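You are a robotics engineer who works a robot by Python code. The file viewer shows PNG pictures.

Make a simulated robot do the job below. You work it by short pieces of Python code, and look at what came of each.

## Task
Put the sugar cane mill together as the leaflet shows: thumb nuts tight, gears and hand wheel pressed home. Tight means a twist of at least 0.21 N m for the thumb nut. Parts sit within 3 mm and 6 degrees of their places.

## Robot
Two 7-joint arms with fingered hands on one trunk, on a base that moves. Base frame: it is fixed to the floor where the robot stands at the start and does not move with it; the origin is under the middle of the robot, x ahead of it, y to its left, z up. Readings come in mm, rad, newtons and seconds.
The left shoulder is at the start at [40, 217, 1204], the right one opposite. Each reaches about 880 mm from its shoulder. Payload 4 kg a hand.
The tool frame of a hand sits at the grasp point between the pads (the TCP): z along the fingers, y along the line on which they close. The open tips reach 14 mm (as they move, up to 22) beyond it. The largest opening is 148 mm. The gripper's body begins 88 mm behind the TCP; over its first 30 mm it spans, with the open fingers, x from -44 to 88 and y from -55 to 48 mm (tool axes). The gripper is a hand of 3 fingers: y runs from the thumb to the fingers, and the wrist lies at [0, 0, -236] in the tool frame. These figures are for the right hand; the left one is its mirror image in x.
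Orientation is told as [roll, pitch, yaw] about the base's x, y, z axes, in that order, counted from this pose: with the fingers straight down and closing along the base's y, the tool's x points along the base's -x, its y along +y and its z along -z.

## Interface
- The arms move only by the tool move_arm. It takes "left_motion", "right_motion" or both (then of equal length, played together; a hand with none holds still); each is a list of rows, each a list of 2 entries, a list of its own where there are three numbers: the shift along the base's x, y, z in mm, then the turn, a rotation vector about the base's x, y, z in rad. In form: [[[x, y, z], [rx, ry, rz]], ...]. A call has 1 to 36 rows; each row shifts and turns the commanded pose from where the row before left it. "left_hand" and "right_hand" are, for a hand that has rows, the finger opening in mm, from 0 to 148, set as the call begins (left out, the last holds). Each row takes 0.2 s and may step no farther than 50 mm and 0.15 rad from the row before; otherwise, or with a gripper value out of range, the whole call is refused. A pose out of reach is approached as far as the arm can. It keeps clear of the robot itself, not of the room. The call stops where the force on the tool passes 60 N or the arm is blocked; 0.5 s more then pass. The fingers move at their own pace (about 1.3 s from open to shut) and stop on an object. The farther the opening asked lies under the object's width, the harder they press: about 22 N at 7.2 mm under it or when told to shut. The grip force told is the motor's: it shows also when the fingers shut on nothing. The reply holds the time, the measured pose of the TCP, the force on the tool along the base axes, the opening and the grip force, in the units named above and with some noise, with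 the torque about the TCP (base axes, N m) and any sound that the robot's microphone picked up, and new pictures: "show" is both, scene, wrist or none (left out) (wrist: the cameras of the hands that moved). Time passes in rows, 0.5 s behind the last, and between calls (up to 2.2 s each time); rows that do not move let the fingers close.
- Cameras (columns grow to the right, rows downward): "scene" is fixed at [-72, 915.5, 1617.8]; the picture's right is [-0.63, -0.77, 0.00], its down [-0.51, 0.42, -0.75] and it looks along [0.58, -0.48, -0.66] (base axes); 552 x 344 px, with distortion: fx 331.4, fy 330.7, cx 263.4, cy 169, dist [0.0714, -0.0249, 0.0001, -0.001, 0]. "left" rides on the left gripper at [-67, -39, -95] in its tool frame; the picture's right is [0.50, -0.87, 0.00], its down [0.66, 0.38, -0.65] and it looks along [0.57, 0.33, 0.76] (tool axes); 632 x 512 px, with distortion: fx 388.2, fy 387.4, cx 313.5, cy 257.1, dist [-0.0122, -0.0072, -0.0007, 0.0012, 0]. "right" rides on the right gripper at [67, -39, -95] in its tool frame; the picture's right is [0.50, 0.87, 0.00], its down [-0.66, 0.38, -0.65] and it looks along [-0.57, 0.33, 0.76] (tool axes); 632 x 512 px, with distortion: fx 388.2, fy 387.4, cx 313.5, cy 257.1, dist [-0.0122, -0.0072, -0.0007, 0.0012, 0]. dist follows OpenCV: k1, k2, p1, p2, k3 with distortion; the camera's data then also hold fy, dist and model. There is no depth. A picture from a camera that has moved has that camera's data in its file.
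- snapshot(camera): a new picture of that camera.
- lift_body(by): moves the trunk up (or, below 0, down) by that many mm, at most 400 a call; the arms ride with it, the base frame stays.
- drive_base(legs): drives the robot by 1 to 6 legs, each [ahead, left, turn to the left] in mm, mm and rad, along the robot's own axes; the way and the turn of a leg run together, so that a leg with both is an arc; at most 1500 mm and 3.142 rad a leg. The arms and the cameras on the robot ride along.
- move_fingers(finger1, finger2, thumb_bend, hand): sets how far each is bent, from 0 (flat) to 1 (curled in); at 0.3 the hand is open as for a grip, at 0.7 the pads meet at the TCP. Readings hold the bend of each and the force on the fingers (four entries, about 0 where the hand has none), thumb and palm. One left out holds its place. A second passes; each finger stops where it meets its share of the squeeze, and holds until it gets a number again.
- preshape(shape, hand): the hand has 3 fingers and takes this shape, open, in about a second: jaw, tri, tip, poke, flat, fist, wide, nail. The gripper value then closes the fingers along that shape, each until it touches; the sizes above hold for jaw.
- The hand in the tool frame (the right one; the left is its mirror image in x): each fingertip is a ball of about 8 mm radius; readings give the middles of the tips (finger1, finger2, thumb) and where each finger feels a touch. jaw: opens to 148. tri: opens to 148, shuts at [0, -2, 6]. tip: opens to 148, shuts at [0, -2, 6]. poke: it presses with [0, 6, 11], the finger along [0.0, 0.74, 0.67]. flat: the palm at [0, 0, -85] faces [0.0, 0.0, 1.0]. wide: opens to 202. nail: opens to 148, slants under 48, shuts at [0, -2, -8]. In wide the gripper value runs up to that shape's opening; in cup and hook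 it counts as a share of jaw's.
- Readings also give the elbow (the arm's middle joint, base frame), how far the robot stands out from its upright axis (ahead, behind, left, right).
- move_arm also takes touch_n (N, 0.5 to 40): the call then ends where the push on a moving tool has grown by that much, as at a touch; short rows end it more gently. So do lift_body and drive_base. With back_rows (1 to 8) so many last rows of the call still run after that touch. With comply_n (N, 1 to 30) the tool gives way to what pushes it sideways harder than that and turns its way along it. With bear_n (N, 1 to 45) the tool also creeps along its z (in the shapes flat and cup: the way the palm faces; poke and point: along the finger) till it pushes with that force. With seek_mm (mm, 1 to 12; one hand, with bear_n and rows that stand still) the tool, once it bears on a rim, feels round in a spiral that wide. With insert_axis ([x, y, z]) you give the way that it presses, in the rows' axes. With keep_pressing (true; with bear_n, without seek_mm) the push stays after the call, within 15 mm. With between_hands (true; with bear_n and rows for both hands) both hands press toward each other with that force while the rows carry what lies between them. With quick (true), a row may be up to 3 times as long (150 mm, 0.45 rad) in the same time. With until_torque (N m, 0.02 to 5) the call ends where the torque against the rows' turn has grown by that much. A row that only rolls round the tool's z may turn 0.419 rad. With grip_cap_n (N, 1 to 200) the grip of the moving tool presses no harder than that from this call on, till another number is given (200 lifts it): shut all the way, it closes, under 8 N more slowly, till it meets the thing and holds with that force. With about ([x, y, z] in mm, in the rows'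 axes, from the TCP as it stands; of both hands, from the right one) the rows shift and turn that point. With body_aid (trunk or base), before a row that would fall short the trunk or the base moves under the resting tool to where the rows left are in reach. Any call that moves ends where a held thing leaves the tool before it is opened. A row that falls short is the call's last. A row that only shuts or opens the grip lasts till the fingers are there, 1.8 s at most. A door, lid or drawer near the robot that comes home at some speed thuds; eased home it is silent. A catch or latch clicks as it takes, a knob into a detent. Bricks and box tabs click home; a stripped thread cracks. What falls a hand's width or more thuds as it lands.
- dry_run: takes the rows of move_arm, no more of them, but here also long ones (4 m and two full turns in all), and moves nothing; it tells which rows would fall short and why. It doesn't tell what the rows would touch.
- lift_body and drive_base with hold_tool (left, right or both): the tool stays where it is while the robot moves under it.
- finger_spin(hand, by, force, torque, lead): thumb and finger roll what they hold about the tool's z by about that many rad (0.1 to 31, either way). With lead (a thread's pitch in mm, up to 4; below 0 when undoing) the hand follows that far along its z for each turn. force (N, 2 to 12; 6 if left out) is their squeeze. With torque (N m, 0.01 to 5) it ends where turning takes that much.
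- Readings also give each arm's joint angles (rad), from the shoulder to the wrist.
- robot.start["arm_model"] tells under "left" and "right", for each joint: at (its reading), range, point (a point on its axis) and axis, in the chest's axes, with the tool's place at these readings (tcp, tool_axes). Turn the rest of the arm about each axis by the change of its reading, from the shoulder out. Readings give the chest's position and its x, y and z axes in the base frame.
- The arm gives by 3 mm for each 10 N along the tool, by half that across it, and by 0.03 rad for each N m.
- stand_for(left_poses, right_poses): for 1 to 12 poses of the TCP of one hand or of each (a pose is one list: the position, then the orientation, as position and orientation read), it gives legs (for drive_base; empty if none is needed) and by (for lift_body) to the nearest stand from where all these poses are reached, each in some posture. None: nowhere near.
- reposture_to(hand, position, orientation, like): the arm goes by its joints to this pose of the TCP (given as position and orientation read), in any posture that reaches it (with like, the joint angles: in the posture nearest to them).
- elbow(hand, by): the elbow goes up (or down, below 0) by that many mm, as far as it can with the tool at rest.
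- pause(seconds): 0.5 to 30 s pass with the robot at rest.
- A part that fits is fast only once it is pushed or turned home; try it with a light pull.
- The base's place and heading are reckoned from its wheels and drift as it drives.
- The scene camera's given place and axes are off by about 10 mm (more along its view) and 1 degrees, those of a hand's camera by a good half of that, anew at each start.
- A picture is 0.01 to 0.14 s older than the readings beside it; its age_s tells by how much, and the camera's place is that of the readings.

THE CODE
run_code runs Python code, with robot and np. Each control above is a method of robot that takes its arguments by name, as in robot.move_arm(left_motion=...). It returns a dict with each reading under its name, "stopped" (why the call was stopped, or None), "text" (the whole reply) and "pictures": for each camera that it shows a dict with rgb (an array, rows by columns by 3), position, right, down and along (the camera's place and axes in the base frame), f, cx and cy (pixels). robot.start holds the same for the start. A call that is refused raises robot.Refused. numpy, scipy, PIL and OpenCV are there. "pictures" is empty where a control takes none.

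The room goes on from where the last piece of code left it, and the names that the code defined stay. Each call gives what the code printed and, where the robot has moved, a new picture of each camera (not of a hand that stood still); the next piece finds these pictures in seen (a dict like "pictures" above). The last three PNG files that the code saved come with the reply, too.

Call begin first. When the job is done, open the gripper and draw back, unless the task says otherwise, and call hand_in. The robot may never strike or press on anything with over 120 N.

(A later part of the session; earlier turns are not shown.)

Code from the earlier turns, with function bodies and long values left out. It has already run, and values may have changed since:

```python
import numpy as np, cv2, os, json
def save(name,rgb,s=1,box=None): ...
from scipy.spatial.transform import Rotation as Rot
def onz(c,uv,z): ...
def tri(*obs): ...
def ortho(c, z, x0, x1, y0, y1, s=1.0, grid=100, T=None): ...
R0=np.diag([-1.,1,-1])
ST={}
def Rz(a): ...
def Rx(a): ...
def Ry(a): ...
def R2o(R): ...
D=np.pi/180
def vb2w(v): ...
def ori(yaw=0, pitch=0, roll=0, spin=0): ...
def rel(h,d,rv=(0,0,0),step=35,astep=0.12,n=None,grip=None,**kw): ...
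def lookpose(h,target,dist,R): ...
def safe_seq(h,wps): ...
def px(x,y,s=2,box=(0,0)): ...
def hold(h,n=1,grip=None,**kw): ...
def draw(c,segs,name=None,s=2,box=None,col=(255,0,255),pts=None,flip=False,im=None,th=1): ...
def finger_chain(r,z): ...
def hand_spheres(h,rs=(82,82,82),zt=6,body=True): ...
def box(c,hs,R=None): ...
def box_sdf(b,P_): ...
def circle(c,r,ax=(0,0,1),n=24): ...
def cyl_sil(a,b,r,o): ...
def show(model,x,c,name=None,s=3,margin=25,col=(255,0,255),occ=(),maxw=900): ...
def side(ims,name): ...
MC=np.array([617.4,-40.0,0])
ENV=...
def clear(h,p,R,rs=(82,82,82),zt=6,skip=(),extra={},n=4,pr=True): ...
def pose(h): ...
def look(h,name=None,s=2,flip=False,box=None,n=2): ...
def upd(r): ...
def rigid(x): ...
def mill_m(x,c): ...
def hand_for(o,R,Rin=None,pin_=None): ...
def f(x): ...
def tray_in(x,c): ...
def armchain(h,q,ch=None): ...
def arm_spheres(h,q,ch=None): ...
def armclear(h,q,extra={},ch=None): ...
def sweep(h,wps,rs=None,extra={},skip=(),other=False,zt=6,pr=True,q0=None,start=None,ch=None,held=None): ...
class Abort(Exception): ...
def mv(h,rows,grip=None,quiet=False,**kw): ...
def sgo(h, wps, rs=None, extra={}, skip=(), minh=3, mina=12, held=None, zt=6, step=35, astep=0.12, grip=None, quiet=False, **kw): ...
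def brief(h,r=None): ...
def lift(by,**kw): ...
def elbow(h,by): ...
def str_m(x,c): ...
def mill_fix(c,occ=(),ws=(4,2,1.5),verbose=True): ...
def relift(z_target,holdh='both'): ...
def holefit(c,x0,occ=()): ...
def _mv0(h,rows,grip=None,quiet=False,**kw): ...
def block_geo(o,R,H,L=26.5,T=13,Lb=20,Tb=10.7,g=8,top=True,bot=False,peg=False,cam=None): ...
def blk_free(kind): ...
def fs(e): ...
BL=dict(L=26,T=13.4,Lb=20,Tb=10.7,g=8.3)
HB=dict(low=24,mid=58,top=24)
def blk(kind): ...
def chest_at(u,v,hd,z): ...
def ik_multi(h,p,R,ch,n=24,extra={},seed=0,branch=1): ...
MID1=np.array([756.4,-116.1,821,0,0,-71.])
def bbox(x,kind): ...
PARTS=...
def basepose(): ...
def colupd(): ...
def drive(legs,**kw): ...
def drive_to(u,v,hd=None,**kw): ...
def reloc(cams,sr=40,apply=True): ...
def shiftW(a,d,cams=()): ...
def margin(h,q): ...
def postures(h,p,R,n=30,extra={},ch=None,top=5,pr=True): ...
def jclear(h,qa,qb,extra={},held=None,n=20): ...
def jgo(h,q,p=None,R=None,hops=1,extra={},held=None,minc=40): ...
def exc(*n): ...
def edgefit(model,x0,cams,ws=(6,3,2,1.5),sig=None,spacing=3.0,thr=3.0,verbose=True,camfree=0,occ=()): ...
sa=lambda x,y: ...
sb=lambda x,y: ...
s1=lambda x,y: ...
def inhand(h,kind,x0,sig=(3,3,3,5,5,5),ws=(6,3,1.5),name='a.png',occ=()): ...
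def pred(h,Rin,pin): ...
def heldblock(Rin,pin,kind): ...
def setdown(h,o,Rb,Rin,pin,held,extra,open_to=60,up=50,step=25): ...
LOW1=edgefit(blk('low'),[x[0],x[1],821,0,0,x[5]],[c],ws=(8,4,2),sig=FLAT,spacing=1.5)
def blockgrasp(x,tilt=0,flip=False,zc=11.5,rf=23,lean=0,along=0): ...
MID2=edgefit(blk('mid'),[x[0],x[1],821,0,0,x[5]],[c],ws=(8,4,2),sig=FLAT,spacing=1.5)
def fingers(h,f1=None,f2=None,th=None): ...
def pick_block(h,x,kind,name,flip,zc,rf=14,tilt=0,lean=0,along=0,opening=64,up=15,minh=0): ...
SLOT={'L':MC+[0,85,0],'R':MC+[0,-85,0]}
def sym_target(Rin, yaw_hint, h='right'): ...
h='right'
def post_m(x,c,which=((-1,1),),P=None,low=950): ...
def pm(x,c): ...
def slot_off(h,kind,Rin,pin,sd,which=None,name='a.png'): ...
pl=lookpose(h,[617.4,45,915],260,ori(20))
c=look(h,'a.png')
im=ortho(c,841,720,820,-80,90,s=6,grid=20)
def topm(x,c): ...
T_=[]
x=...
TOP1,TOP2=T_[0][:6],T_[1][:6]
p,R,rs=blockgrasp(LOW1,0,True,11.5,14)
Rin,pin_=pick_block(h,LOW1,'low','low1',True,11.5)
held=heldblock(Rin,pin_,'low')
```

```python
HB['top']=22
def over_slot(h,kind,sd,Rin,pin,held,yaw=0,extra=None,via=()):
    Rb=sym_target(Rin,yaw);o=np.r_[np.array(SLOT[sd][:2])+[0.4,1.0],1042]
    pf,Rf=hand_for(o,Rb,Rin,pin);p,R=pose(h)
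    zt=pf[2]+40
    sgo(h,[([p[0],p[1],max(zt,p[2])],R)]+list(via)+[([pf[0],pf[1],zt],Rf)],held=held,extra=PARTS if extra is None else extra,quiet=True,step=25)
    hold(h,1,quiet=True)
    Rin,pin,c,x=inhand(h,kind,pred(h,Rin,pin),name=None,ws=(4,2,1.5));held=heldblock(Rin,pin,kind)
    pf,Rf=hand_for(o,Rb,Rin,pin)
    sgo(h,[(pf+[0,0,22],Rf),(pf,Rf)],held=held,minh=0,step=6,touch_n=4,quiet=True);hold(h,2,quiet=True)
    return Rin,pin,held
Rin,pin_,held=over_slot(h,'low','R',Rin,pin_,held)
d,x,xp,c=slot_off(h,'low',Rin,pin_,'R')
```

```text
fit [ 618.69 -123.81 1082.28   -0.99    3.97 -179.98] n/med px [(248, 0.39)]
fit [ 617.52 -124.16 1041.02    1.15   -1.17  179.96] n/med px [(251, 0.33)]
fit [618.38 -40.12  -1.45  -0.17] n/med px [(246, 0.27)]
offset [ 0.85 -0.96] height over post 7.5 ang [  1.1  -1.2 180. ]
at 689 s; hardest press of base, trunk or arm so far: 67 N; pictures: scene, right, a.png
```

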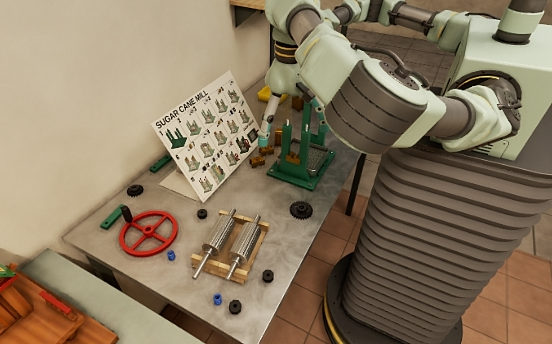

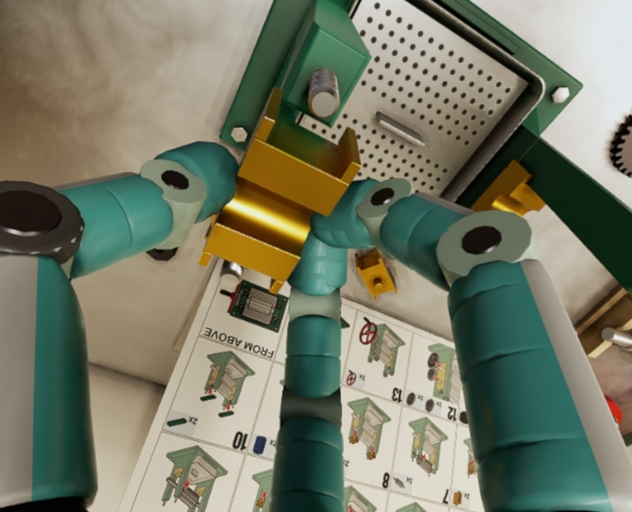

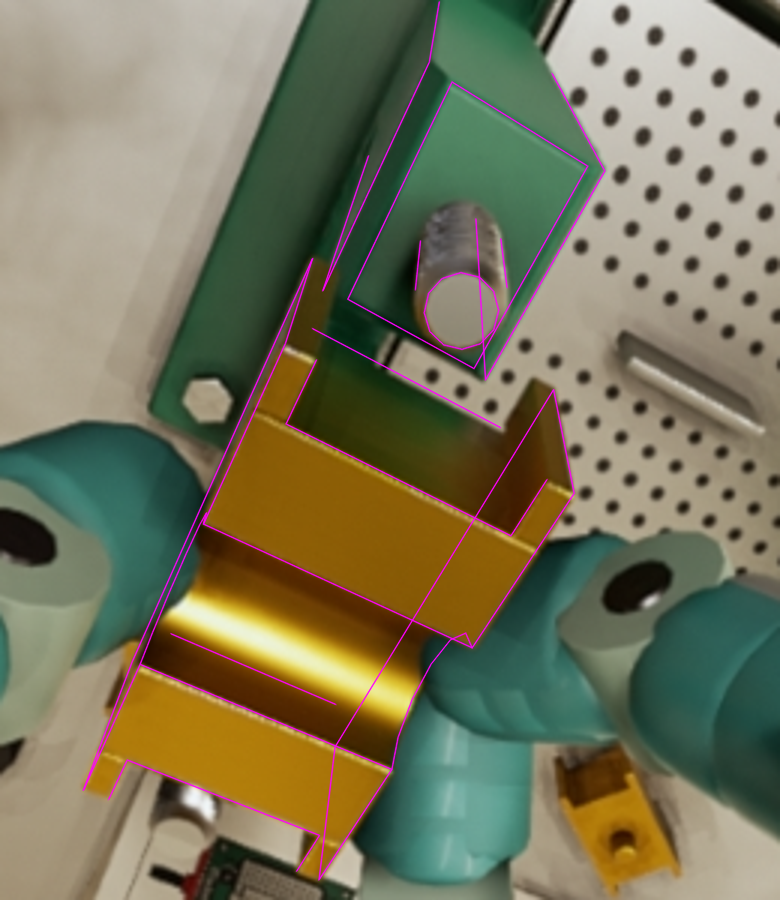

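```python
def relax(h,k=0.12,lim=.8):
    r=hold(h,3,quiet=True);F=Wforce(h)
    d=np.clip(F*k,-lim,lim)*(np.abs(F)>1.2);d[2]=0;return d,F
```

```text
at 689 s; hardest press of base, trunk or arm so far: 67 N; pictures: none, as the robot has not moved
```

```python
def Wf(h,mean=True): return vb2w(ST.get(h+'_mean force',ST[h+'_force']) if mean else ST[h+'_force'])
def Wt(h): return vb2w(ST[h+'_torque'])
def slide_in(h,Rin,pin,d,zbot,tn=6,first=16):
    rel(h,[d[0],d[1],-2],n=2,quiet=True)
    z=pred(h,Rin,pin)[2];st=[(z-1023,1.5)]
    rem=1023-zbot
    while rem>0: st.append((min(rem,22),3));rem-=22
    corr=np.zeros(3)
    for dz,step in st:
        r=rel(h,corr+[0,0,-dz],step=step,touch_n=tn,quiet=True)
        if r['stopped']: brief(h,r);print(pred(h,Rin,pin));return False
        hold(h,3,quiet=True);F=Wf(h);corr=np.clip(F*.15,-.8,.8)*(np.abs(F)>1.);corr[2]=0
        print('z',pred(h,Rin,pin)[:3].round(1),'F',F.round(1),'T',Wt(h).round(2))
    return True
p,R=pose(h);sweep(h,[([p[0],p[1],979],R)],rs=(10,10,33))
zb=979-(p[2]-pred(h,Rin,pin_)[2]);print(zb)
ok=slide_in(h,Rin,pin_,[.7,-1.3],zb)
```

```text
hand (2.9, 'post1-1', 'f2', 0.29) arm (94.0, 'stud1-1', 22)  
963.9949262503301
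z [ 618.4 -125.  1023.1] F [ 0.1  0.2 -2. ] T [ 0.05 -0.   -0.03]
z [ 618.2 -124.9 1001. ] F [ 0.4  0.4 -2. ] T [ 0.   -0.02  0.04]
z [ 618. -125.  979.] F [-0.2  0.2 -2.1] T [ 0.05 -0.01 -0.02]
z [ 617.8 -125.1  963.8] F [ 1.1  1.5 -1.6] T [0.04 0.   0.  ]
at 701 s; hardest press of base, trunk or arm so far: 67 N; pictures: scene, right
```

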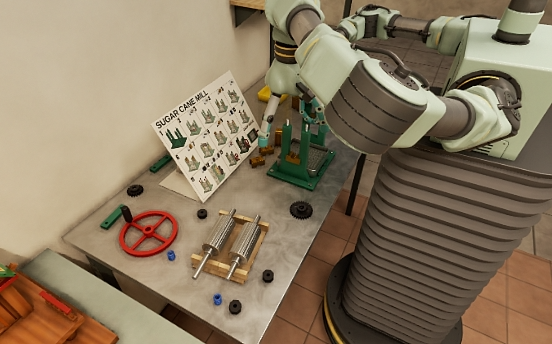

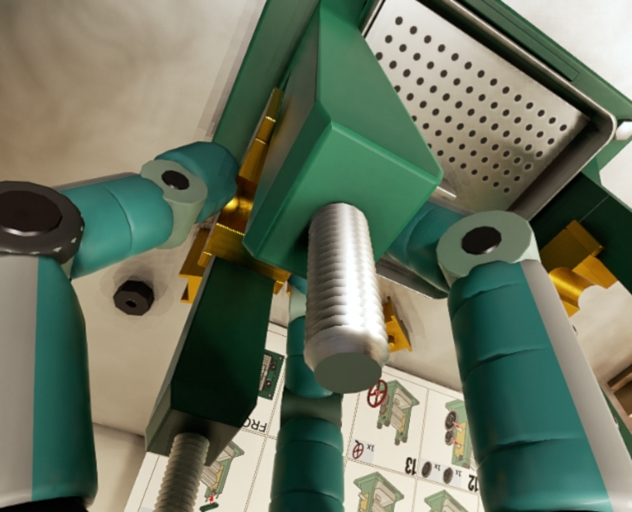

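```python
r=hold(h,3,42)
r=rel(h,[0,0,40],step=8,touch_n=8,quiet=True)
r=rel(h,[0,0,90],step=15,touch_n=8,quiet=True)
sgo(h,[([600,-110,1130],ori(-25))],grip=110)
c=look(h,'a.png')
dm=mill_fix(c)
x=edgefit(blk('low'),[617.4,-125,899,0,0,0],[c],ws=(4,2,1.5),sig=[1,1,10,1,1,1],occ=mill_m([*MC,0],c)[1],spacing=1.2)
show(blk('low'),x,c,'b.png',s=5);
```

```text
r t=702 p=[ 621.6 -111.6  978.4] o=[-2.8  3.  -2.6] F=[ 0.1 -0.1  0. ] T=[-0.03 -0.01 -0.03] gap=42.3 gf=0.1 ff=[0. 0. 0. 0.] q=[ 1.5   0.46 -1.67  1.78 -2.2   1.83  2.4 ]
r t=710 p=[ 600.2 -109.9 1129.9] o=[  0.2   0.  -25.1] F=[-0.6  0.4 -0.5] T=[-0.03  0.03  0.03] gap=109.3 gf=0.0 ff=[0. 0. 0. 0.] q=[ 1.73  0.5  -1.48  1.91 -2.09  2.06  2.77]
fit [617.8  -39.87   0.35  -0.05] n/med px [(284, 0.23)]
fit [ 616.89 -124.33  901.55    0.65   -0.15    0.06] n/med px [(158, 0.19)]
at 710 s; hardest press of base, trunk or arm so far: 67 N; pictures: scene, right, a.png, b.png
```

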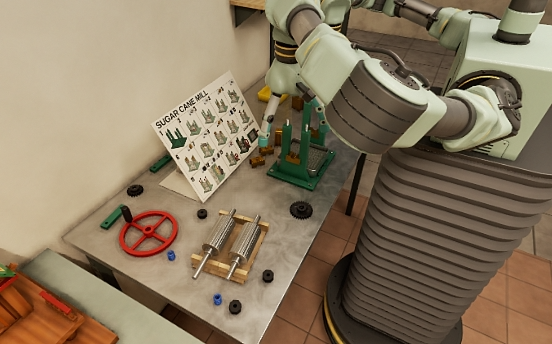

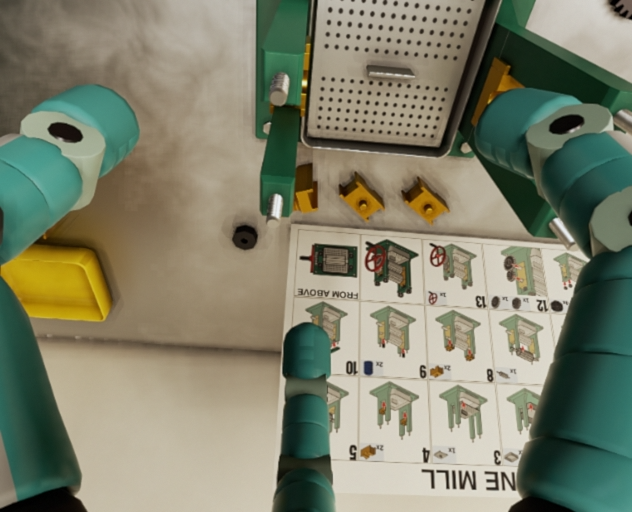

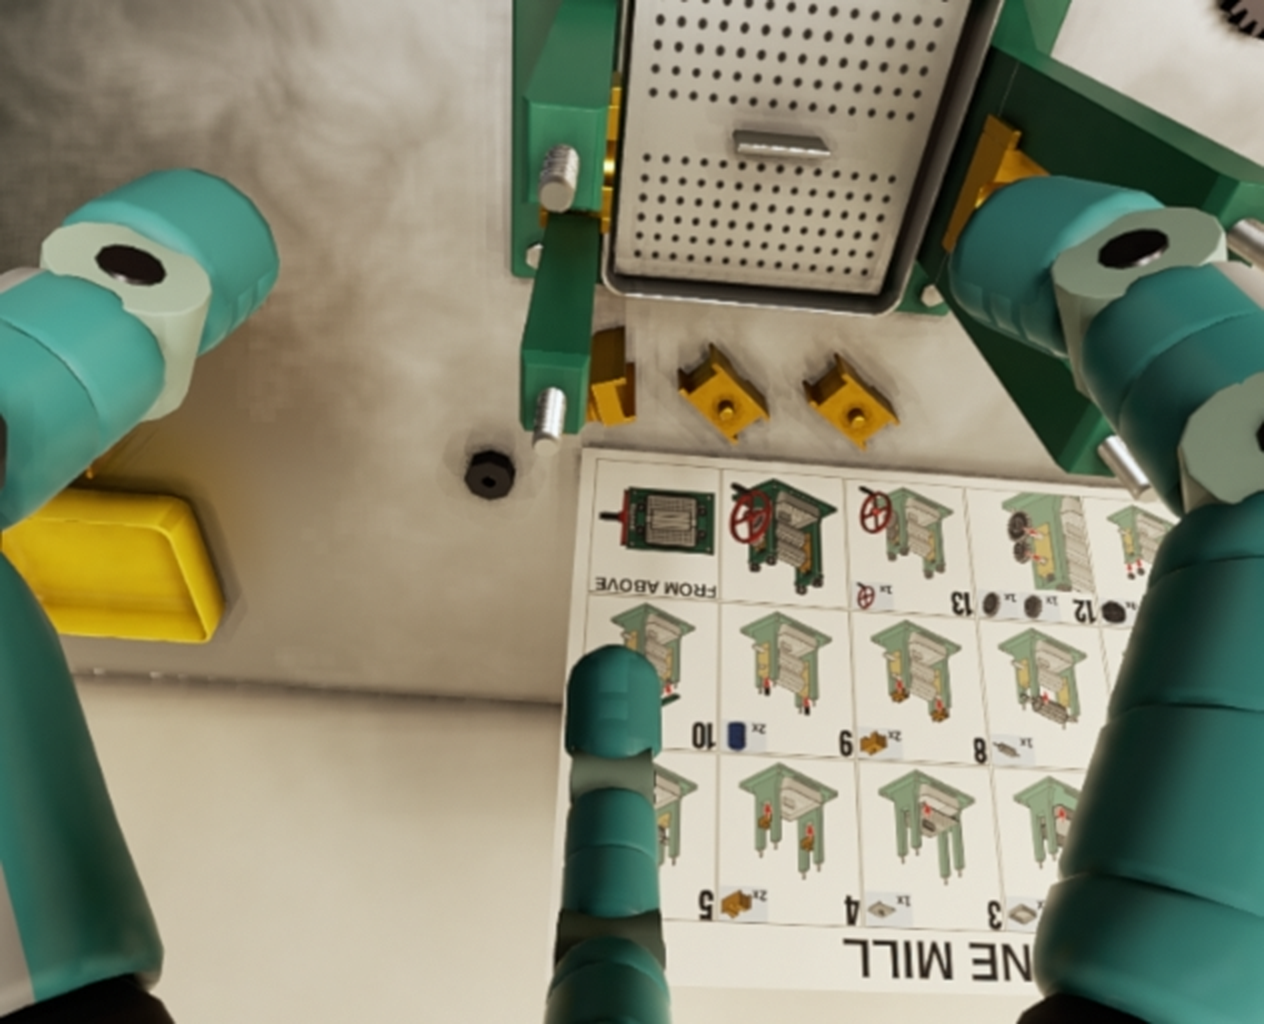

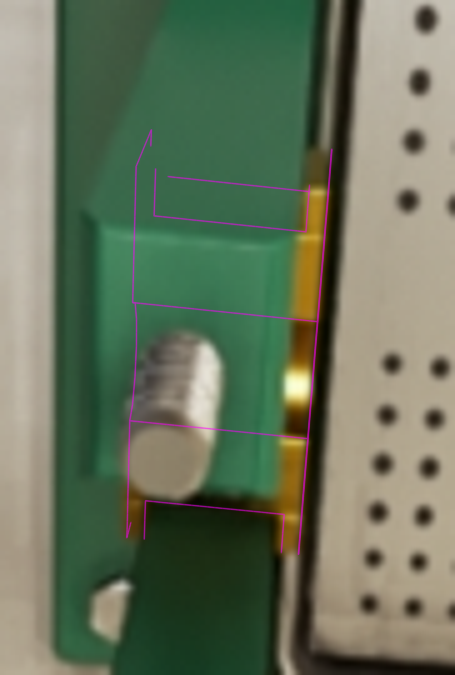

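```python
for r_ in(8,20,30,45,60,70,82): print(r_,np.round(finger_chain(r_,6),0).tolist())
sgo('right',[([560,-300,1180],ori(10))],grip=110)
h='left';brief(h)
R=ori(-98);pl=lookpose(h,[650,410,850],260,R);print(pl)
sweep(h,[(pl,R)])
```

```text
8 [[36.0, -88.0], [39.0, -38.0], [23.0, -7.0], [8.0, 6.0]]
20 [[36.0, -88.0], [48.0, -40.0], [35.0, -7.0], [20.0, 6.0]]
30 [[36.0, -88.0], [54.0, -42.0], [44.0, -8.0], [30.0, 6.0]]
45 [[36.0, -88.0], [61.0, -45.0], [57.0, -10.0], [45.0, 6.0]]
60 [[36.0, -88.0], [65.0, -48.0], [67.0, -13.0], [60.0, 6.0]]
70 [[36.0, -88.0], [66.0, -48.0], [73.0, -14.0], [70.0, 6.0]]
82 [[36.0, -88.0], [61.0, -45.0], [76.0, -13.0], [82.0, 6.0]]
r t=712 p=[ 559.8 -299.6 1180.2] o=[ 0.3  0.2 10.2] F=[ 0.5  0.1 -0.1] T=[-0.02  0.01 -0.03] gap=109.3 gf=0.1 ff=[0.2 0.1 0.  0. ] q=[ 1.98  1.01 -1.61  2.07 -1.98  2.15  1.76]
l t=712 p=[ 539.7  300.1 1220.4] o=[  0.2  -0.2 169.9] F=[-0.1  0.1 -0.5] T=[-0.01  0.    0.  ] gap=146.0 gf=0.0 ff=[0.  0.1 0.1 0.1] q=[ 2.35  1.02 -1.98  1.98 -1.8   2.05  1.57]
[593.235 337.247 951.714]
  hand (116.2, 'table', 'f1', 1.0) arm (113.4, 'house', 8)
at 712 s; hardest press of base, trunk or arm so far: 67 N; pictures: scene, right
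```

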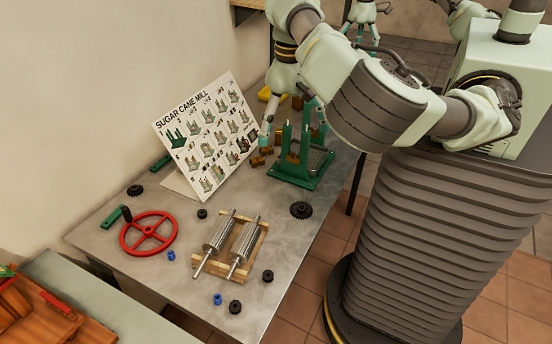

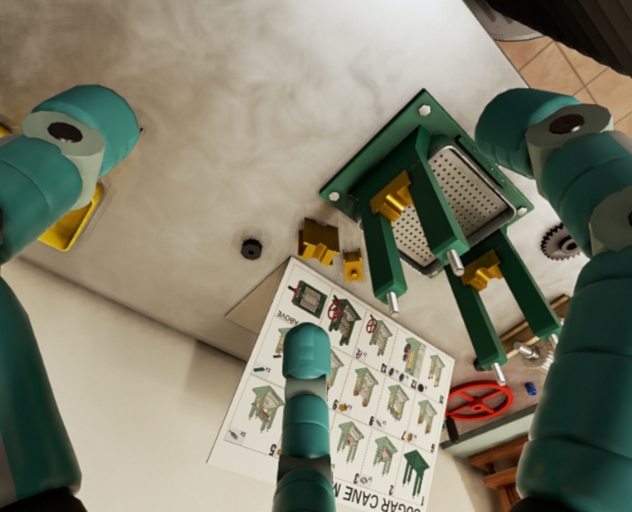

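```python
h='left'
sgo(h,[([600,380,1080],ori(-150)),([620,400,985],ori(-98))],extra=PARTS)
cr1=look(h,'a.png');print([l for l in ST['text'].split('\n') if 'allow' in l] if 'text' in ST else [ (k,v) for k,v in ST.items() if 'allow' in k])
sgo(h,[([650,430,1010],ori(-190)),([660,430,985],ori(-270))],extra=PARTS)
cr2=look(h,'b.png')
```

```text
l t=716 p=[619.6 400.5 985.1] o=[ -0.2   0.3 -97.9] F=[-0.3 -0.3 -0.4] T=[-0.04 -0.    0.  ] gap=146.0 gf=0.1 ff=[0. 0. 0. 0.] q=[ 1.58  1.11 -1.76  1.66 -2.09  1.66  3.02]
[("right joints allow a turn about the tool's z of", [1.571, -4.712]), ("left joints allow a turn about the tool's z of", [6.109, 0.0])]
l t=722 p=[659.7 430.3 984.9] o=[ 0.4 -0.2 90. ] F=[-0.3  0.1 -0.1] T=[ 0.01  0.02 -0.02] gap=146.0 gf=0.1 ff=[0.  0.1 0.  0.1] q=[ 1.71  1.   -2.    1.41 -1.89  1.53 -0.11]
at 722 s; hardest press of base, trunk or arm so far: 67 N; pictures: scene, left, a.png, b.png
```

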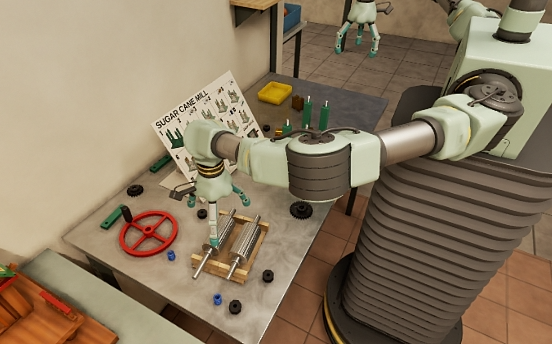

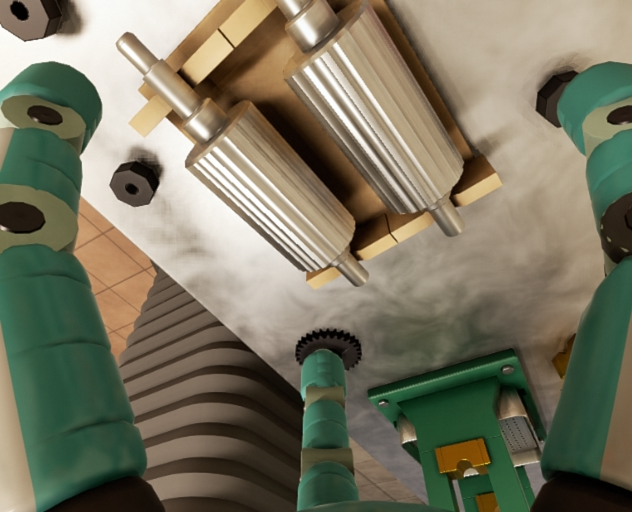

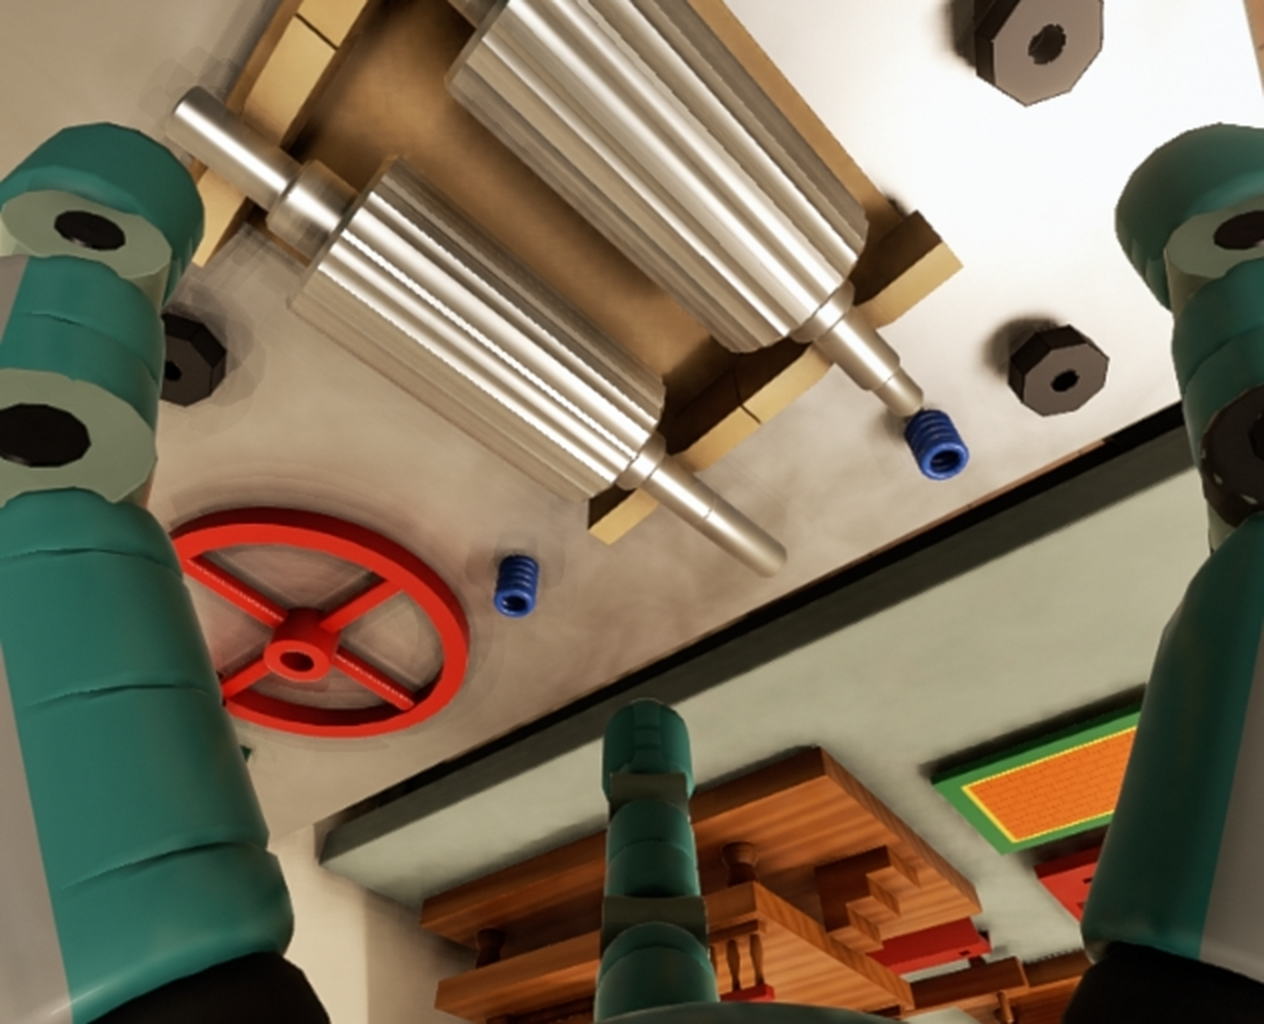

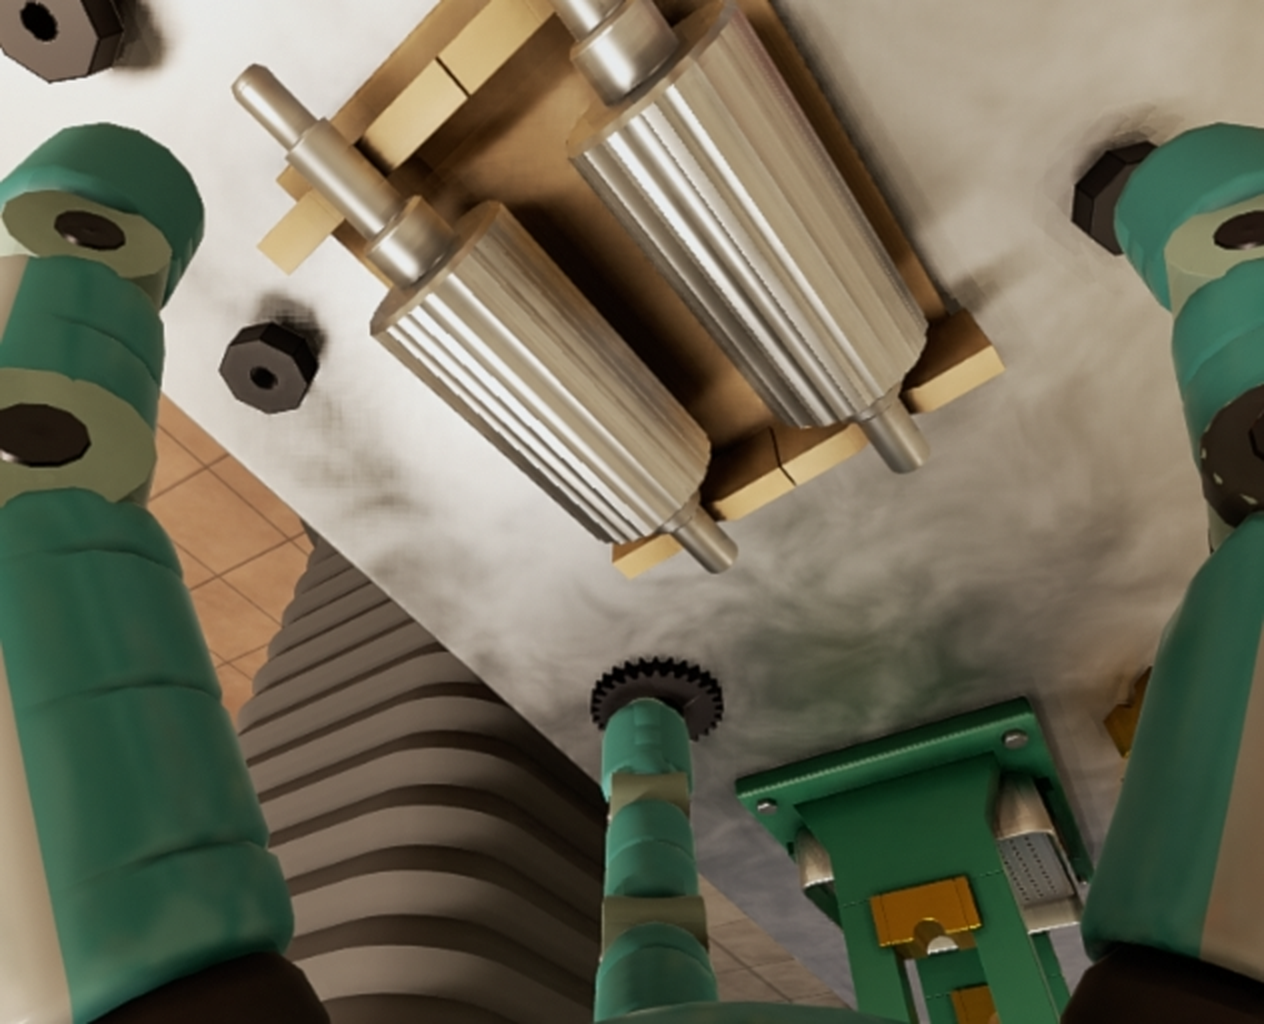

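```python
a=tri((cr1,px(187,112)),(cr2,px(908,458)));b=tri((cr1,px(905,400)),(cr2,px(250,82)));print(a,b)
im1=ortho(cr1,857,560,760,280,580,s=3,grid=20);im2=ortho(cr2,857,560,760,280,580,s=3,grid=20)
side([im1,im2],'a.png')
```

```text
(array([697.772, 307.789, 862.775]), array([0.099, 0.099])) (array([586.843, 508.984, 860.81 ]), array([0.81, 0.81]))
at 722 s; hardest press of base, trunk or arm so far: 67 N; pictures: a.png
```

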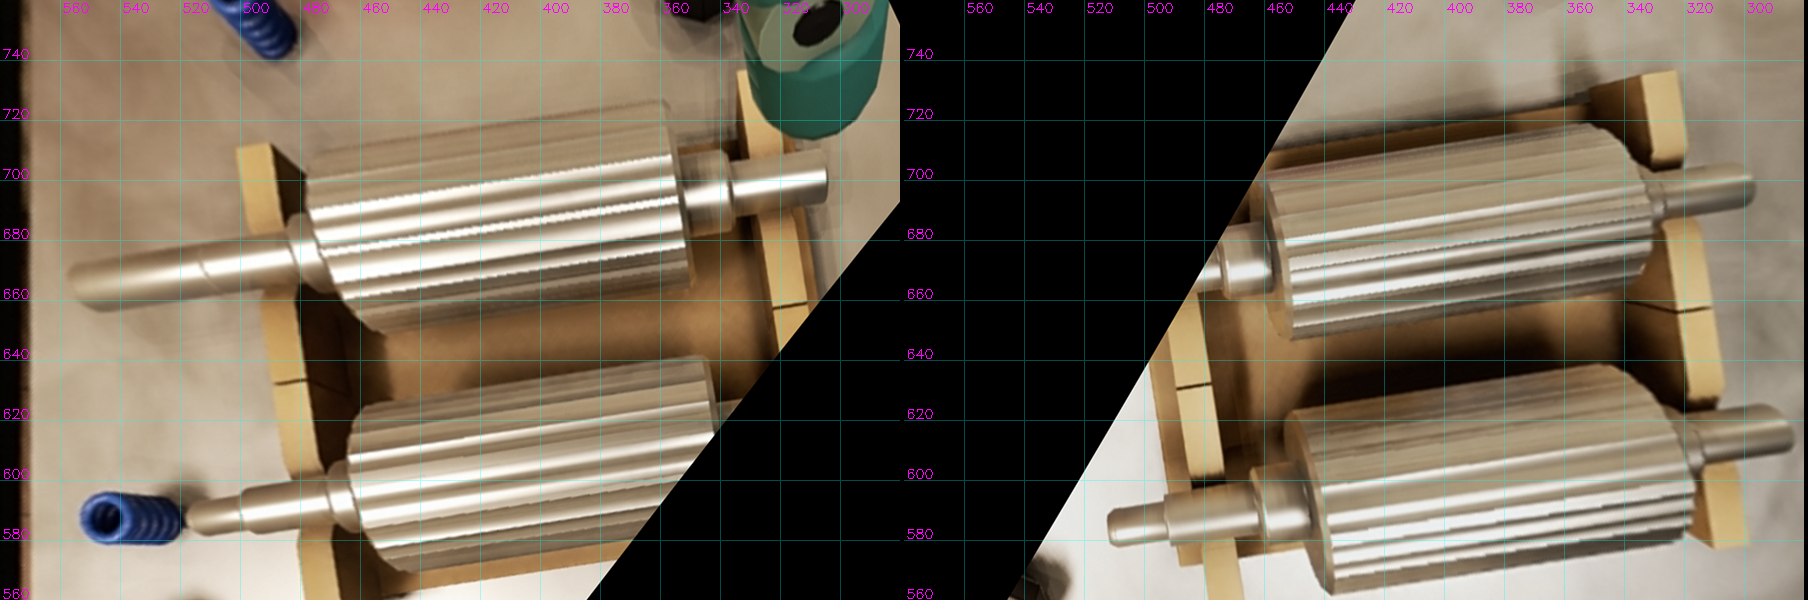

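```python
RP=dict(rb=29.,lb=55.,rc=12.5,lc=71.,rj=8.,ls=103.,l1=101.,r2=6.3,l2=121.,l3=147.,r3=7.7)
def cylbox(o,ax,s0,s1,r):
    a=np.cross(ax,[0,0,1.]);a/=np.linalg.norm(a);b=np.cross(ax,a);out=[]
    for t in(0,30,60):
        a2=a*np.cos(t*D)+b*np.sin(t*D);b2=np.cross(ax,a2)
        for (p_,q_) in((.955,.26),(.26,.955)): out.append(box(o+ax*(s0+s1)/2,[(s1-s0)/2-.3,r*p_,r*q_],np.c_[ax,a2,b2]))
    return out
def rax(x): return np.array([np.cos(x[3]*D)*np.cos(x[4]*D),np.sin(x[3]*D)*np.cos(x[4]*D),np.sin(x[4]*D)])
def roller_geo(o,ax,kind,c,P=None,body=True):
    P=P or RP;sg=[];oc=[]
    segs=[(-P['ls'],-P['lc'],P['rj']),(-P['lc'],-P['lb'],P['rc']),(-P['lb'],P['lb'],P['rb']),(P['lb'],P['lc'],P['rc']),(P['lc'],P['l1'],P['rj'])]
    segs+=[(P['l1'],P['l2'],P['r2'])] if kind=='up' else [(P['l1'],P['l3'],P['r3'])]
    for i,(s0,s1,r) in enumerate(segs):
        if i!=2 or body: sg+=cyl_sil(o+ax*(s0+1),o+ax*(s1-1),r,c['position'])
        if i in(0,1,2): sg+=circle(o+ax*s0,r-(.5 if i<2 else 0),ax,n=24 if i==2 else 14)
        if i in(2,3,5) or (i==4 and kind=='up'): sg+=circle(o+ax*s1,r-(.5 if i>2 else 0),ax,n=24 if i==2 else 14)
        oc+=cylbox(o,ax,s0,s1,r*.96) if i==2 else [box(o+ax*(s0+s1)/2,[(s1-s0)/2-.3,r*.68,r*.68],cylbox(o,ax,s0,s1,r)[0][2])]
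    return sg,oc
def roller(kind,body=True): return lambda x,c:roller_geo(np.array(x[:3]),rax(x),kind,c,body=body)
ks=list(RP)
def both(x,c):
    P=dict(zip(ks,x[10:]));a=roller_geo(x[:3],rax(x),'lo',c,P);b=roller_geo(x[5:8],rax(x[5:]),'up',c,P);return a[0]+b[0],a[1]+b[1]
x0=[683.5,410,862,98.3,0,603,393,862,98.3,0]+[RP[k] for k in ks]
xr=edgefit(both,x0,[cr1,cr2],ws=(8,4,2),sig=[4,4,4,2,1]*2+[2,3,2,3,1,3,4,1,4,6,1],spacing=2.5,thr=3,camfree=.7)
print(dict(zip(ks,xr[10:].round(1))))
draw(cr1,both(xr,cr1)[0],'a.png',s=3,box=(60,0,500,310));draw(cr2,both(xr,cr2)[0],'b.png',s=3,box=(90,0,520,310));
```

```text
fit [683.51 407.14 860.73  98.6   -0.23 604.21 393.51 860.74  98.62   0.38  27.78  53.47  12.04  69.9    7.96 101.62 100.01   5.72 118.93 155.19   7.76] n/med px [(421, 0.22), (418, 0.33)]
cam shifts [[-0.5, 0.4, 0.0], [0.5, -0.3, 0.0]]
{'rb': np.float64(27.8), 'lb': np.float64(53.5), 'rc': np.float64(12.0), 'lc': np.float64(69.9), 'rj': np.float64(8.0), 'ls': np.float64(101.6), 'l1': np.float64(100.0), 'r2': np.float64(5.7), 'l2': np.float64(118.9), 'l3': np.float64(155.2), 'r3': np.float64(7.8)}
at 722 s; hardest press of base, trunk or arm so far: 67 N; pictures: a.png, b.png
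```

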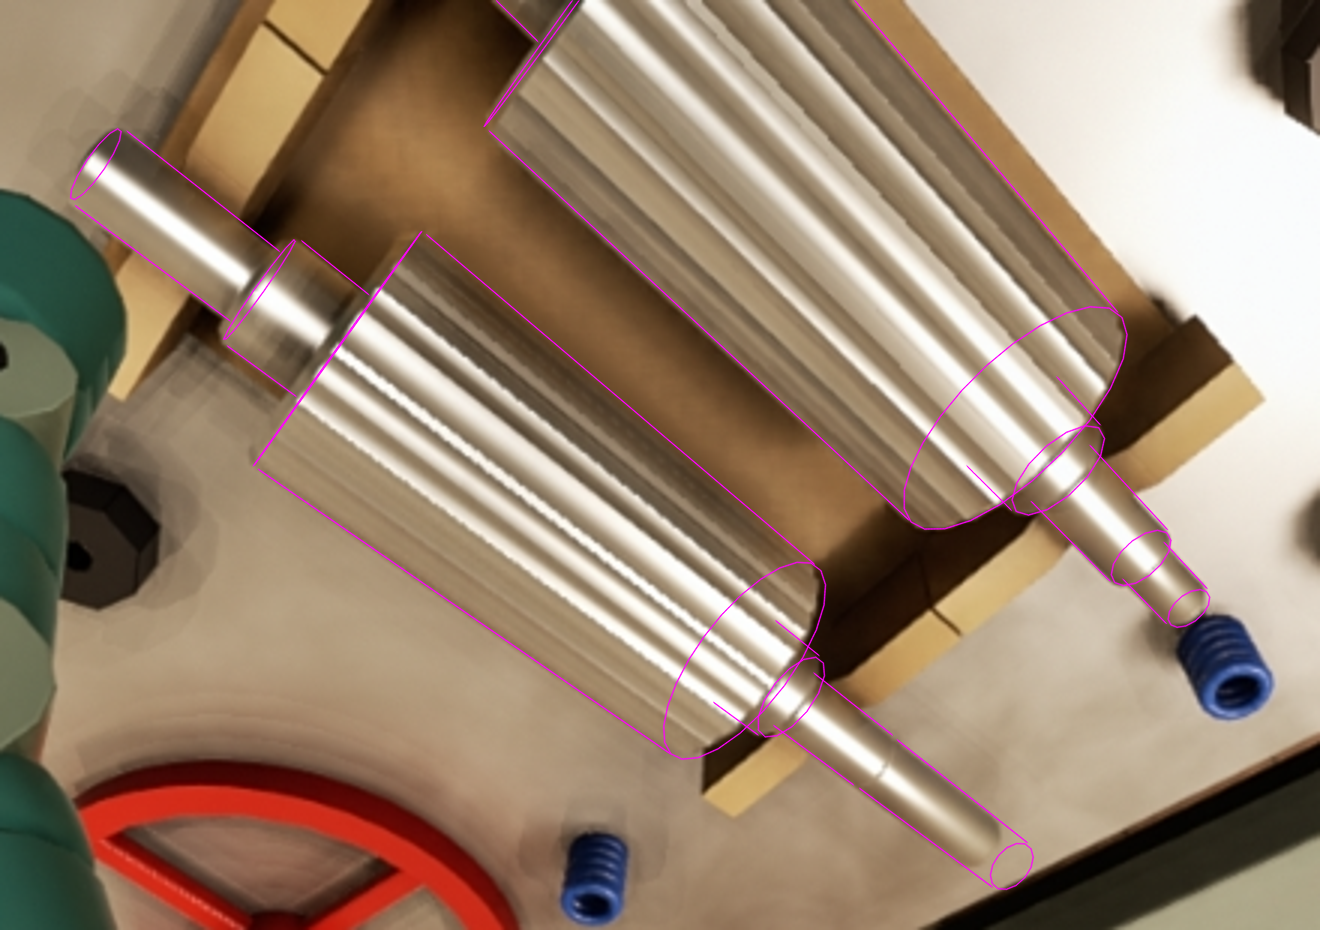

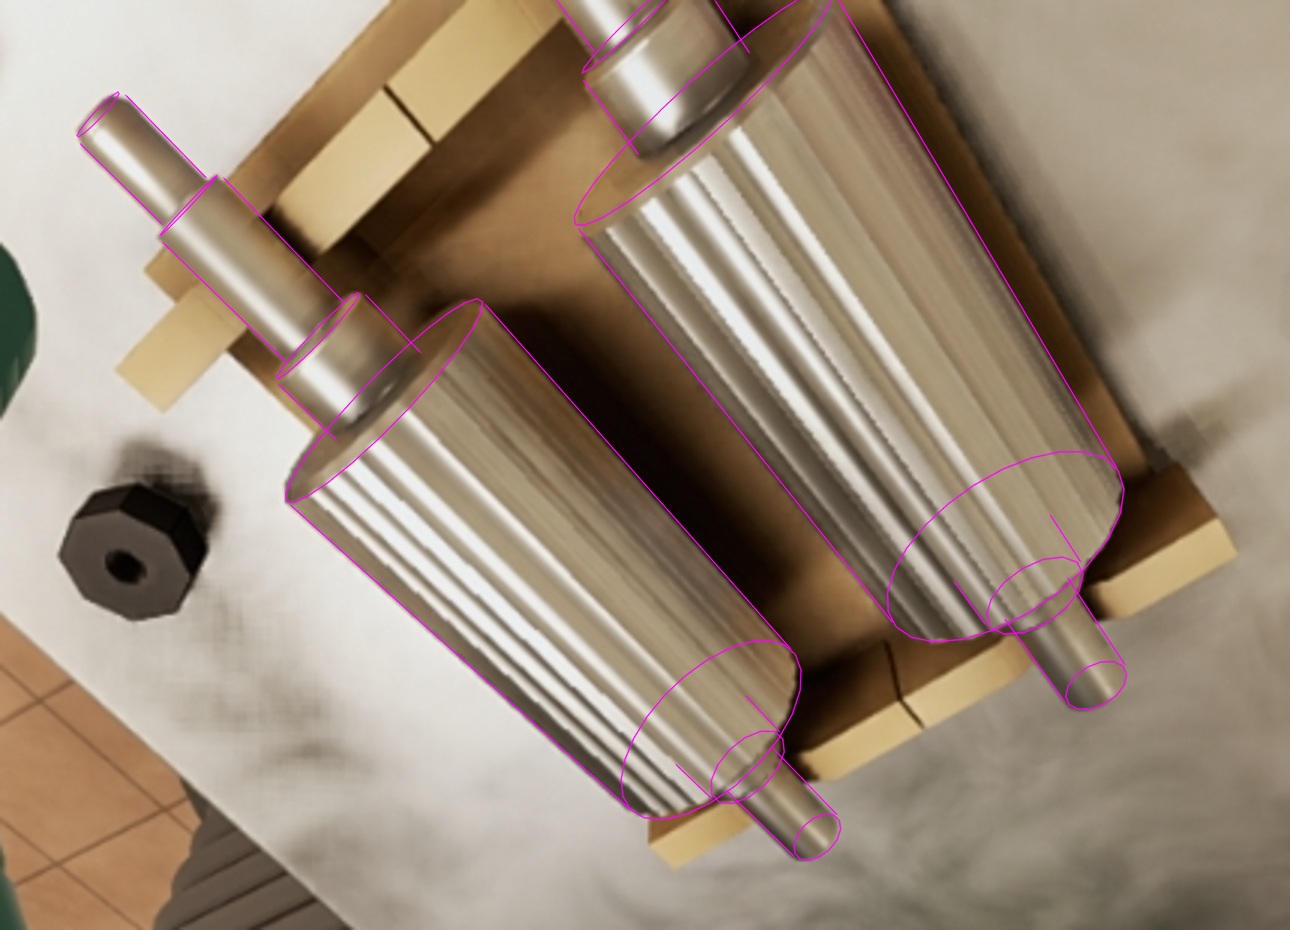

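```python
RP.update(rb=27.8,lb=53.5,rc=12,lc=70,rj=8,ls=101.6,l1=100,r2=5.8,l2=119,l3=144,r3=7.9)
RLO=xr[:5].copy();RUP=xr[5:10].copy();RLO[4]=RUP[4]=0
def rollboxes(x,nm,kind):
    o=np.array(x[:3]);ax=rax(x);d={f'{nm}{i}':b for i,b in enumerate(cylbox(o,ax,-54,54,28))}
    d[nm+'s']=box(o+ax*((144 if kind=='lo' else 119)-102)/2,[((144 if kind=='lo' else 119)+102)/2,9,9],Rz(x[3]*D));return d
oc_=(RLO[:3]+RUP[:3])/2;Rc_=Rz(98.6*D);axr=rax(RLO)
CRADLE={'board':box([oc_[0],oc_[1],826],[95,75,5],Rc_),'supA':box([*(oc_+axr*85)[:2],845],[7,80,24],Rc_),'supB':box([*(oc_-axr*85)[:2],845],[7,80,24],Rc_)}
PARTS.update({'nut1':box([790.5,349,831],[16,16,10]),'nut2':box([506,441,831],[16,16,10]),'nut3':box([537,552,831],[16,16,10]),'spr1':box([773,513,834],[9,9,13]),'spr2':box([586,555,834],[9,9,13]),'gearB':box([523.7,178,830],[38,38,9]),'wheel':box([891,479,830],[84,84,9]),'whandle':box([963,478,860],[11,11,39])})
def rollgrasp(o,ax,sx,tx,ty,rf=30,dz=11,shift=4):
    # tool x = sx*ax ; tx>0 leans the hand to the fingers' side, ty>0 leans it toward +x
    x=ax*sx;z=np.array([0,0,-1.]);y=np.cross(z,x);Rg=np.c_[x,y,z]@Rx(tx*D)@Ry(-ty*D)
    hy=np.sqrt(35.8**2-dz**2);cin=np.array([0,rf/2-hy,6-dz])
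    return o+ax*shift-Rg@cin,Rg,(rf,rf,hy*2-rf/2)
def rollheld(p,R,o,ax,kind):
    S=[[*(R.T@(o+ax*s-p)),r] for s,r in[(-26,28),(-13,28),(0,28),(13,28),(26,28)]+[(s,12) for s in(-58,58)]+[(s,8) for s in np.arange(-94,137 if kind=='lo' else 112,8)]]
    for s in(-50,50):
        a=np.cross(ax,[0,0,1.]);b=np.cross(ax,a)
        S+=[[*(R.T@(o+ax*s+24*(a*np.cos(t)+b*np.sin(t))-p)),4] for t in np.arange(0,6.28,.5)]
    return np.array(S)
om=np.array([617.4,-40,925.]);axm=np.array([0,-1.,0])
p,R,rs=rollgrasp(om,axm,1,10,0);print(p,R[:,2],R[:,1],rs)
for rf in(30,40):
  for ty in(0,5,9):
    for tx in(-30,0,5,10,15):
        p,R,rs=rollgrasp(om,axm,1,tx,ty,rf);o_=[]
        for dz in(0,15,30,45,60): 
            S_=hand_spheres('left',(rs[0]+14,rs[1]+14,rs[2]+7));Pw=S_[:,:3]@R.T+p+[0,0,dz]
            for k,b in ENV.items():
                d=box_sdf(b,Pw)-S_[:,3];i=d.argmin();o_.append((round(float(d[i]),1),k,int(S_[i,4]),dz))
        print(rf,ty,tx,min(o_))
```

```text
[599.49  -44.    916.765] [ 0.174  0.    -0.985] [-0.985  0.    -0.174] (30, 30, np.float64(53.13633391957627))
30 0 -30 (8.2, 'post-1-1', 1, 0)
30 0 0 (-11.0, 'post11', 4, 0)
30 0 5 (-7.7, 'post11', 4, 0)
30 0 10 (1.3, 'post11', 4, 0)
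30 0 15 (3.6, 'post-11', 4, 0)
30 5 -30 (4.9, 'post-1-1', 1, 0)
30 5 0 (-1.0, 'post11', 4, 0)
30 5 5 (0.8, 'post11', 4, 0)
30 5 10 (7.3, 'post11', 4, 0)
30 5 15 (7.0, 'post-11', 4, 0)
30 9 -30 (2.6, 'post-1-1', 1, 0)
30 9 0 (3.4, 'post-1-1', 1, 0)
30 9 5 (4.5, 'post-1-1', 1, 0)
30 9 10 (5.6, 'post-1-1', 1, 0)
30 9 15 (6.3, 'post-1-1', 3, 0)
40 0 -30 (5.5, 'post-1-1', 1, 0)
40 0 0 (-11.0, 'post11', 4, 0)
40 0 5 (-11.0, 'post11', 4, 0)
40 0 10 (-3.4, 'post11', 4, 0)
40 0 15 (6.0, 'post11', 4, 0)
40 5 -30 (2.0, 'post-1-1', 1, 0)
40 5 0 (-1.0, 'post11', 4, 0)
40 5 5 (-0.2, 'post11', 4, 0)
40 5 10 (3.8, 'post-1-1', 1, 0)
40 5 15 (4.5, 'post-1-1', 1, 0)
40 9 -30 (-0.4, 'post-1-1', 1, 0)
40 9 0 (-0.4, 'post-1-1', 1, 0)
40 9 5 (0.3, 'post-1-1', 1, 0)
40 9 10 (1.4, 'post-1-1', 1, 0)
40 9 15 (2.4, 'post-1-1', 1, 0)
at 722 s; hardest press of base, trunk or arm so far: 67 N; pictures: none, as the robot has not moved
```

```python
EX={**PARTS,**CRADLE,**rollboxes(RUP,'rup','up')}
pg,Rg,rs=rollgrasp(RLO[:3],rax(RLO),1,14,4,30,shift=4);print(pg,R2o(Rg)/D,rs)
rso=(rs[0]+20,rs[1]+20,rs[2]+5)
clear(h,pg,Rg,rso,extra=EX);clear(h,pg,Rg,rs,extra=EX)
for dz in(0,5,10,15,20,30): print(dz,end=' ');clear(h,pg-Rg[:,2]*dz,Rg,rso,extra={**rollboxes(RLO,'rlo','lo'),**rollboxes(RUP,'rup','up')},n=7)
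wps=[([670,420,1000],ori(-350)),(pg-Rg[:,2]*80,Rg)]
sweep(h,wps,extra=EX);print(sweep.q)
print(safe_seq(h,wps))
print([j['range'] for j in robot.start['arm_model']['left']['joints']] if 'joints' in robot.start['arm_model']['left'] else robot.start['arm_model']['left'])
```

```text
[700.064 413.339 851.28 ] [-14.033  -3.881 -80.434] (30, 30, np.float64(53.13633391957627))
[(-1.3, 'board', 'f2'), (1.8, 'rup0', 'th'), (1.8, 'rup5', 'th'), (5.9, 'rup2', 'th')]
[(0.6, 'board', 'f2'), (5.2, 'rup0', 'th'), (5.2, 'rup5', 'th'), (10.2, 'rup2', 'th')]
0 [(1.8, 'rup0', 'th'), (1.8, 'rup5', 'th'), (5.2, 'rlo0', 'th'), (5.9, 'rup2', 'th'), (6.0, 'rlo2', 'th'), (6.3, 'rlo5', 'th'), (7.0, 'table', 'f2')]
5 [(4.0, 'rlo0', 'th'), (4.4, 'rlo2', 'th'), (4.9, 'rup0', 'th'), (4.9, 'rup5', 'th'), (7.9, 'rlo5', 'th'), (8.6, 'rup3', 'th'), (9.4, 'rup2', 'th')]
10 [(2.8, 'rlo0', 'th'), (2.8, 'rlo2', 'th'), (7.2, 'rup0', 'th'), (7.2, 'rup5', 'th'), (10.3, 'rlo4', 'th'), (10.6, 'rlo5', 'th'), (10.6, 'rup3', 'th')]
15 [(3.2, 'rlo0', 'th'), (3.3, 'rlo2', 'th'), (9.4, 'rlo4', 'th'), (9.4, 'rup0', 'th'), (9.4, 'rup5', 'th'), (12.3, 'rlo5', 'f1'), (12.7, 'rup3', 'th')]
20 [(4.7, 'rlo2', 'th'), (5.5, 'rlo0', 'th'), (7.5, 'rlo4', 'th'), (11.3, 'rlo5', 'f1'), (12.6, 'rup0', 'th'), (12.7, 'rup5', 'th'), (15.4, 'rup3', 'th')]
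30 [(7.4, 'rlo2', 'th'), (7.4, 'rlo4', 'th'), (11.4, 'rlo0', 'f2'), (11.4, 'rlo5', 'f2'), (17.4, 'rlo1', 'th'), (19.6, 'rup5', 'th'), (20.3, 'rup3', 'th')]
  hand (82.8, 'rup1', 'f2', 0.0) arm (129.7, 'house', 8)  
  hand (42.5, 'supA', 'f2', 0.95) arm (138.2, 'house', 8)  ikerr 30
[ 1.755  0.765 -2.357  1.118 -1.508  1.292 -3.002]
left hand would fall short: row 2 (row 2: joint 7 at its end (1 is at the shoulder); short by 28.0 mm and 0.506 rad; the last pose is in reach with the trunk moved by -50.0 mm; with body_aid the robot looks for a place from which the rows are in reach)
{'at': [2.12145, 0.35709, 1.00985, 1.71356, -1.32697, -2.25915, 0.09879], 'range': [[-1.15192, 2.96706], [-0.40143, 2.56563], [-2.56563, 2.56563], [0.03491, 2.51327], [-2.86234, 2.86234], [-2.86234, 2.86234], [-3.00197, 3.00197]], 'point': [[35.8, 144.4, 1.2], [35.8, 214.5, 1.3], [123.1, 252.7, 55.4], [310.8, 365.7, 190.5], [275.3, 444.9, 226.5], [154.5, 583.7, 268.9], [154.8, 583.9, 213.9]], 'axis': [[0.0, -1.0, -0.0017], [-0.5262, -0.0014, 0.8504], [-0.7967, -0.3488, -0.4936], [-0.2874, -0.4998, 0.8171], [0.6396, -0.7351, -0.2247], [0.8589, -0.0873, 0.5046], [-0.0054, -0.0027, 1.0]], 'slides': [False, False, False, False, False, False, False], 'tcp': [155.8, 584.4, 33.2], 'tool_axes': [[-1.0, 0.0006, -0.0054], [0.0006, 1.0, 0.0027], [0.0054, 0.0027, -1.0]]}
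at 722 s; hardest press of base, trunk or arm so far: 67 N; pictures: scene
```

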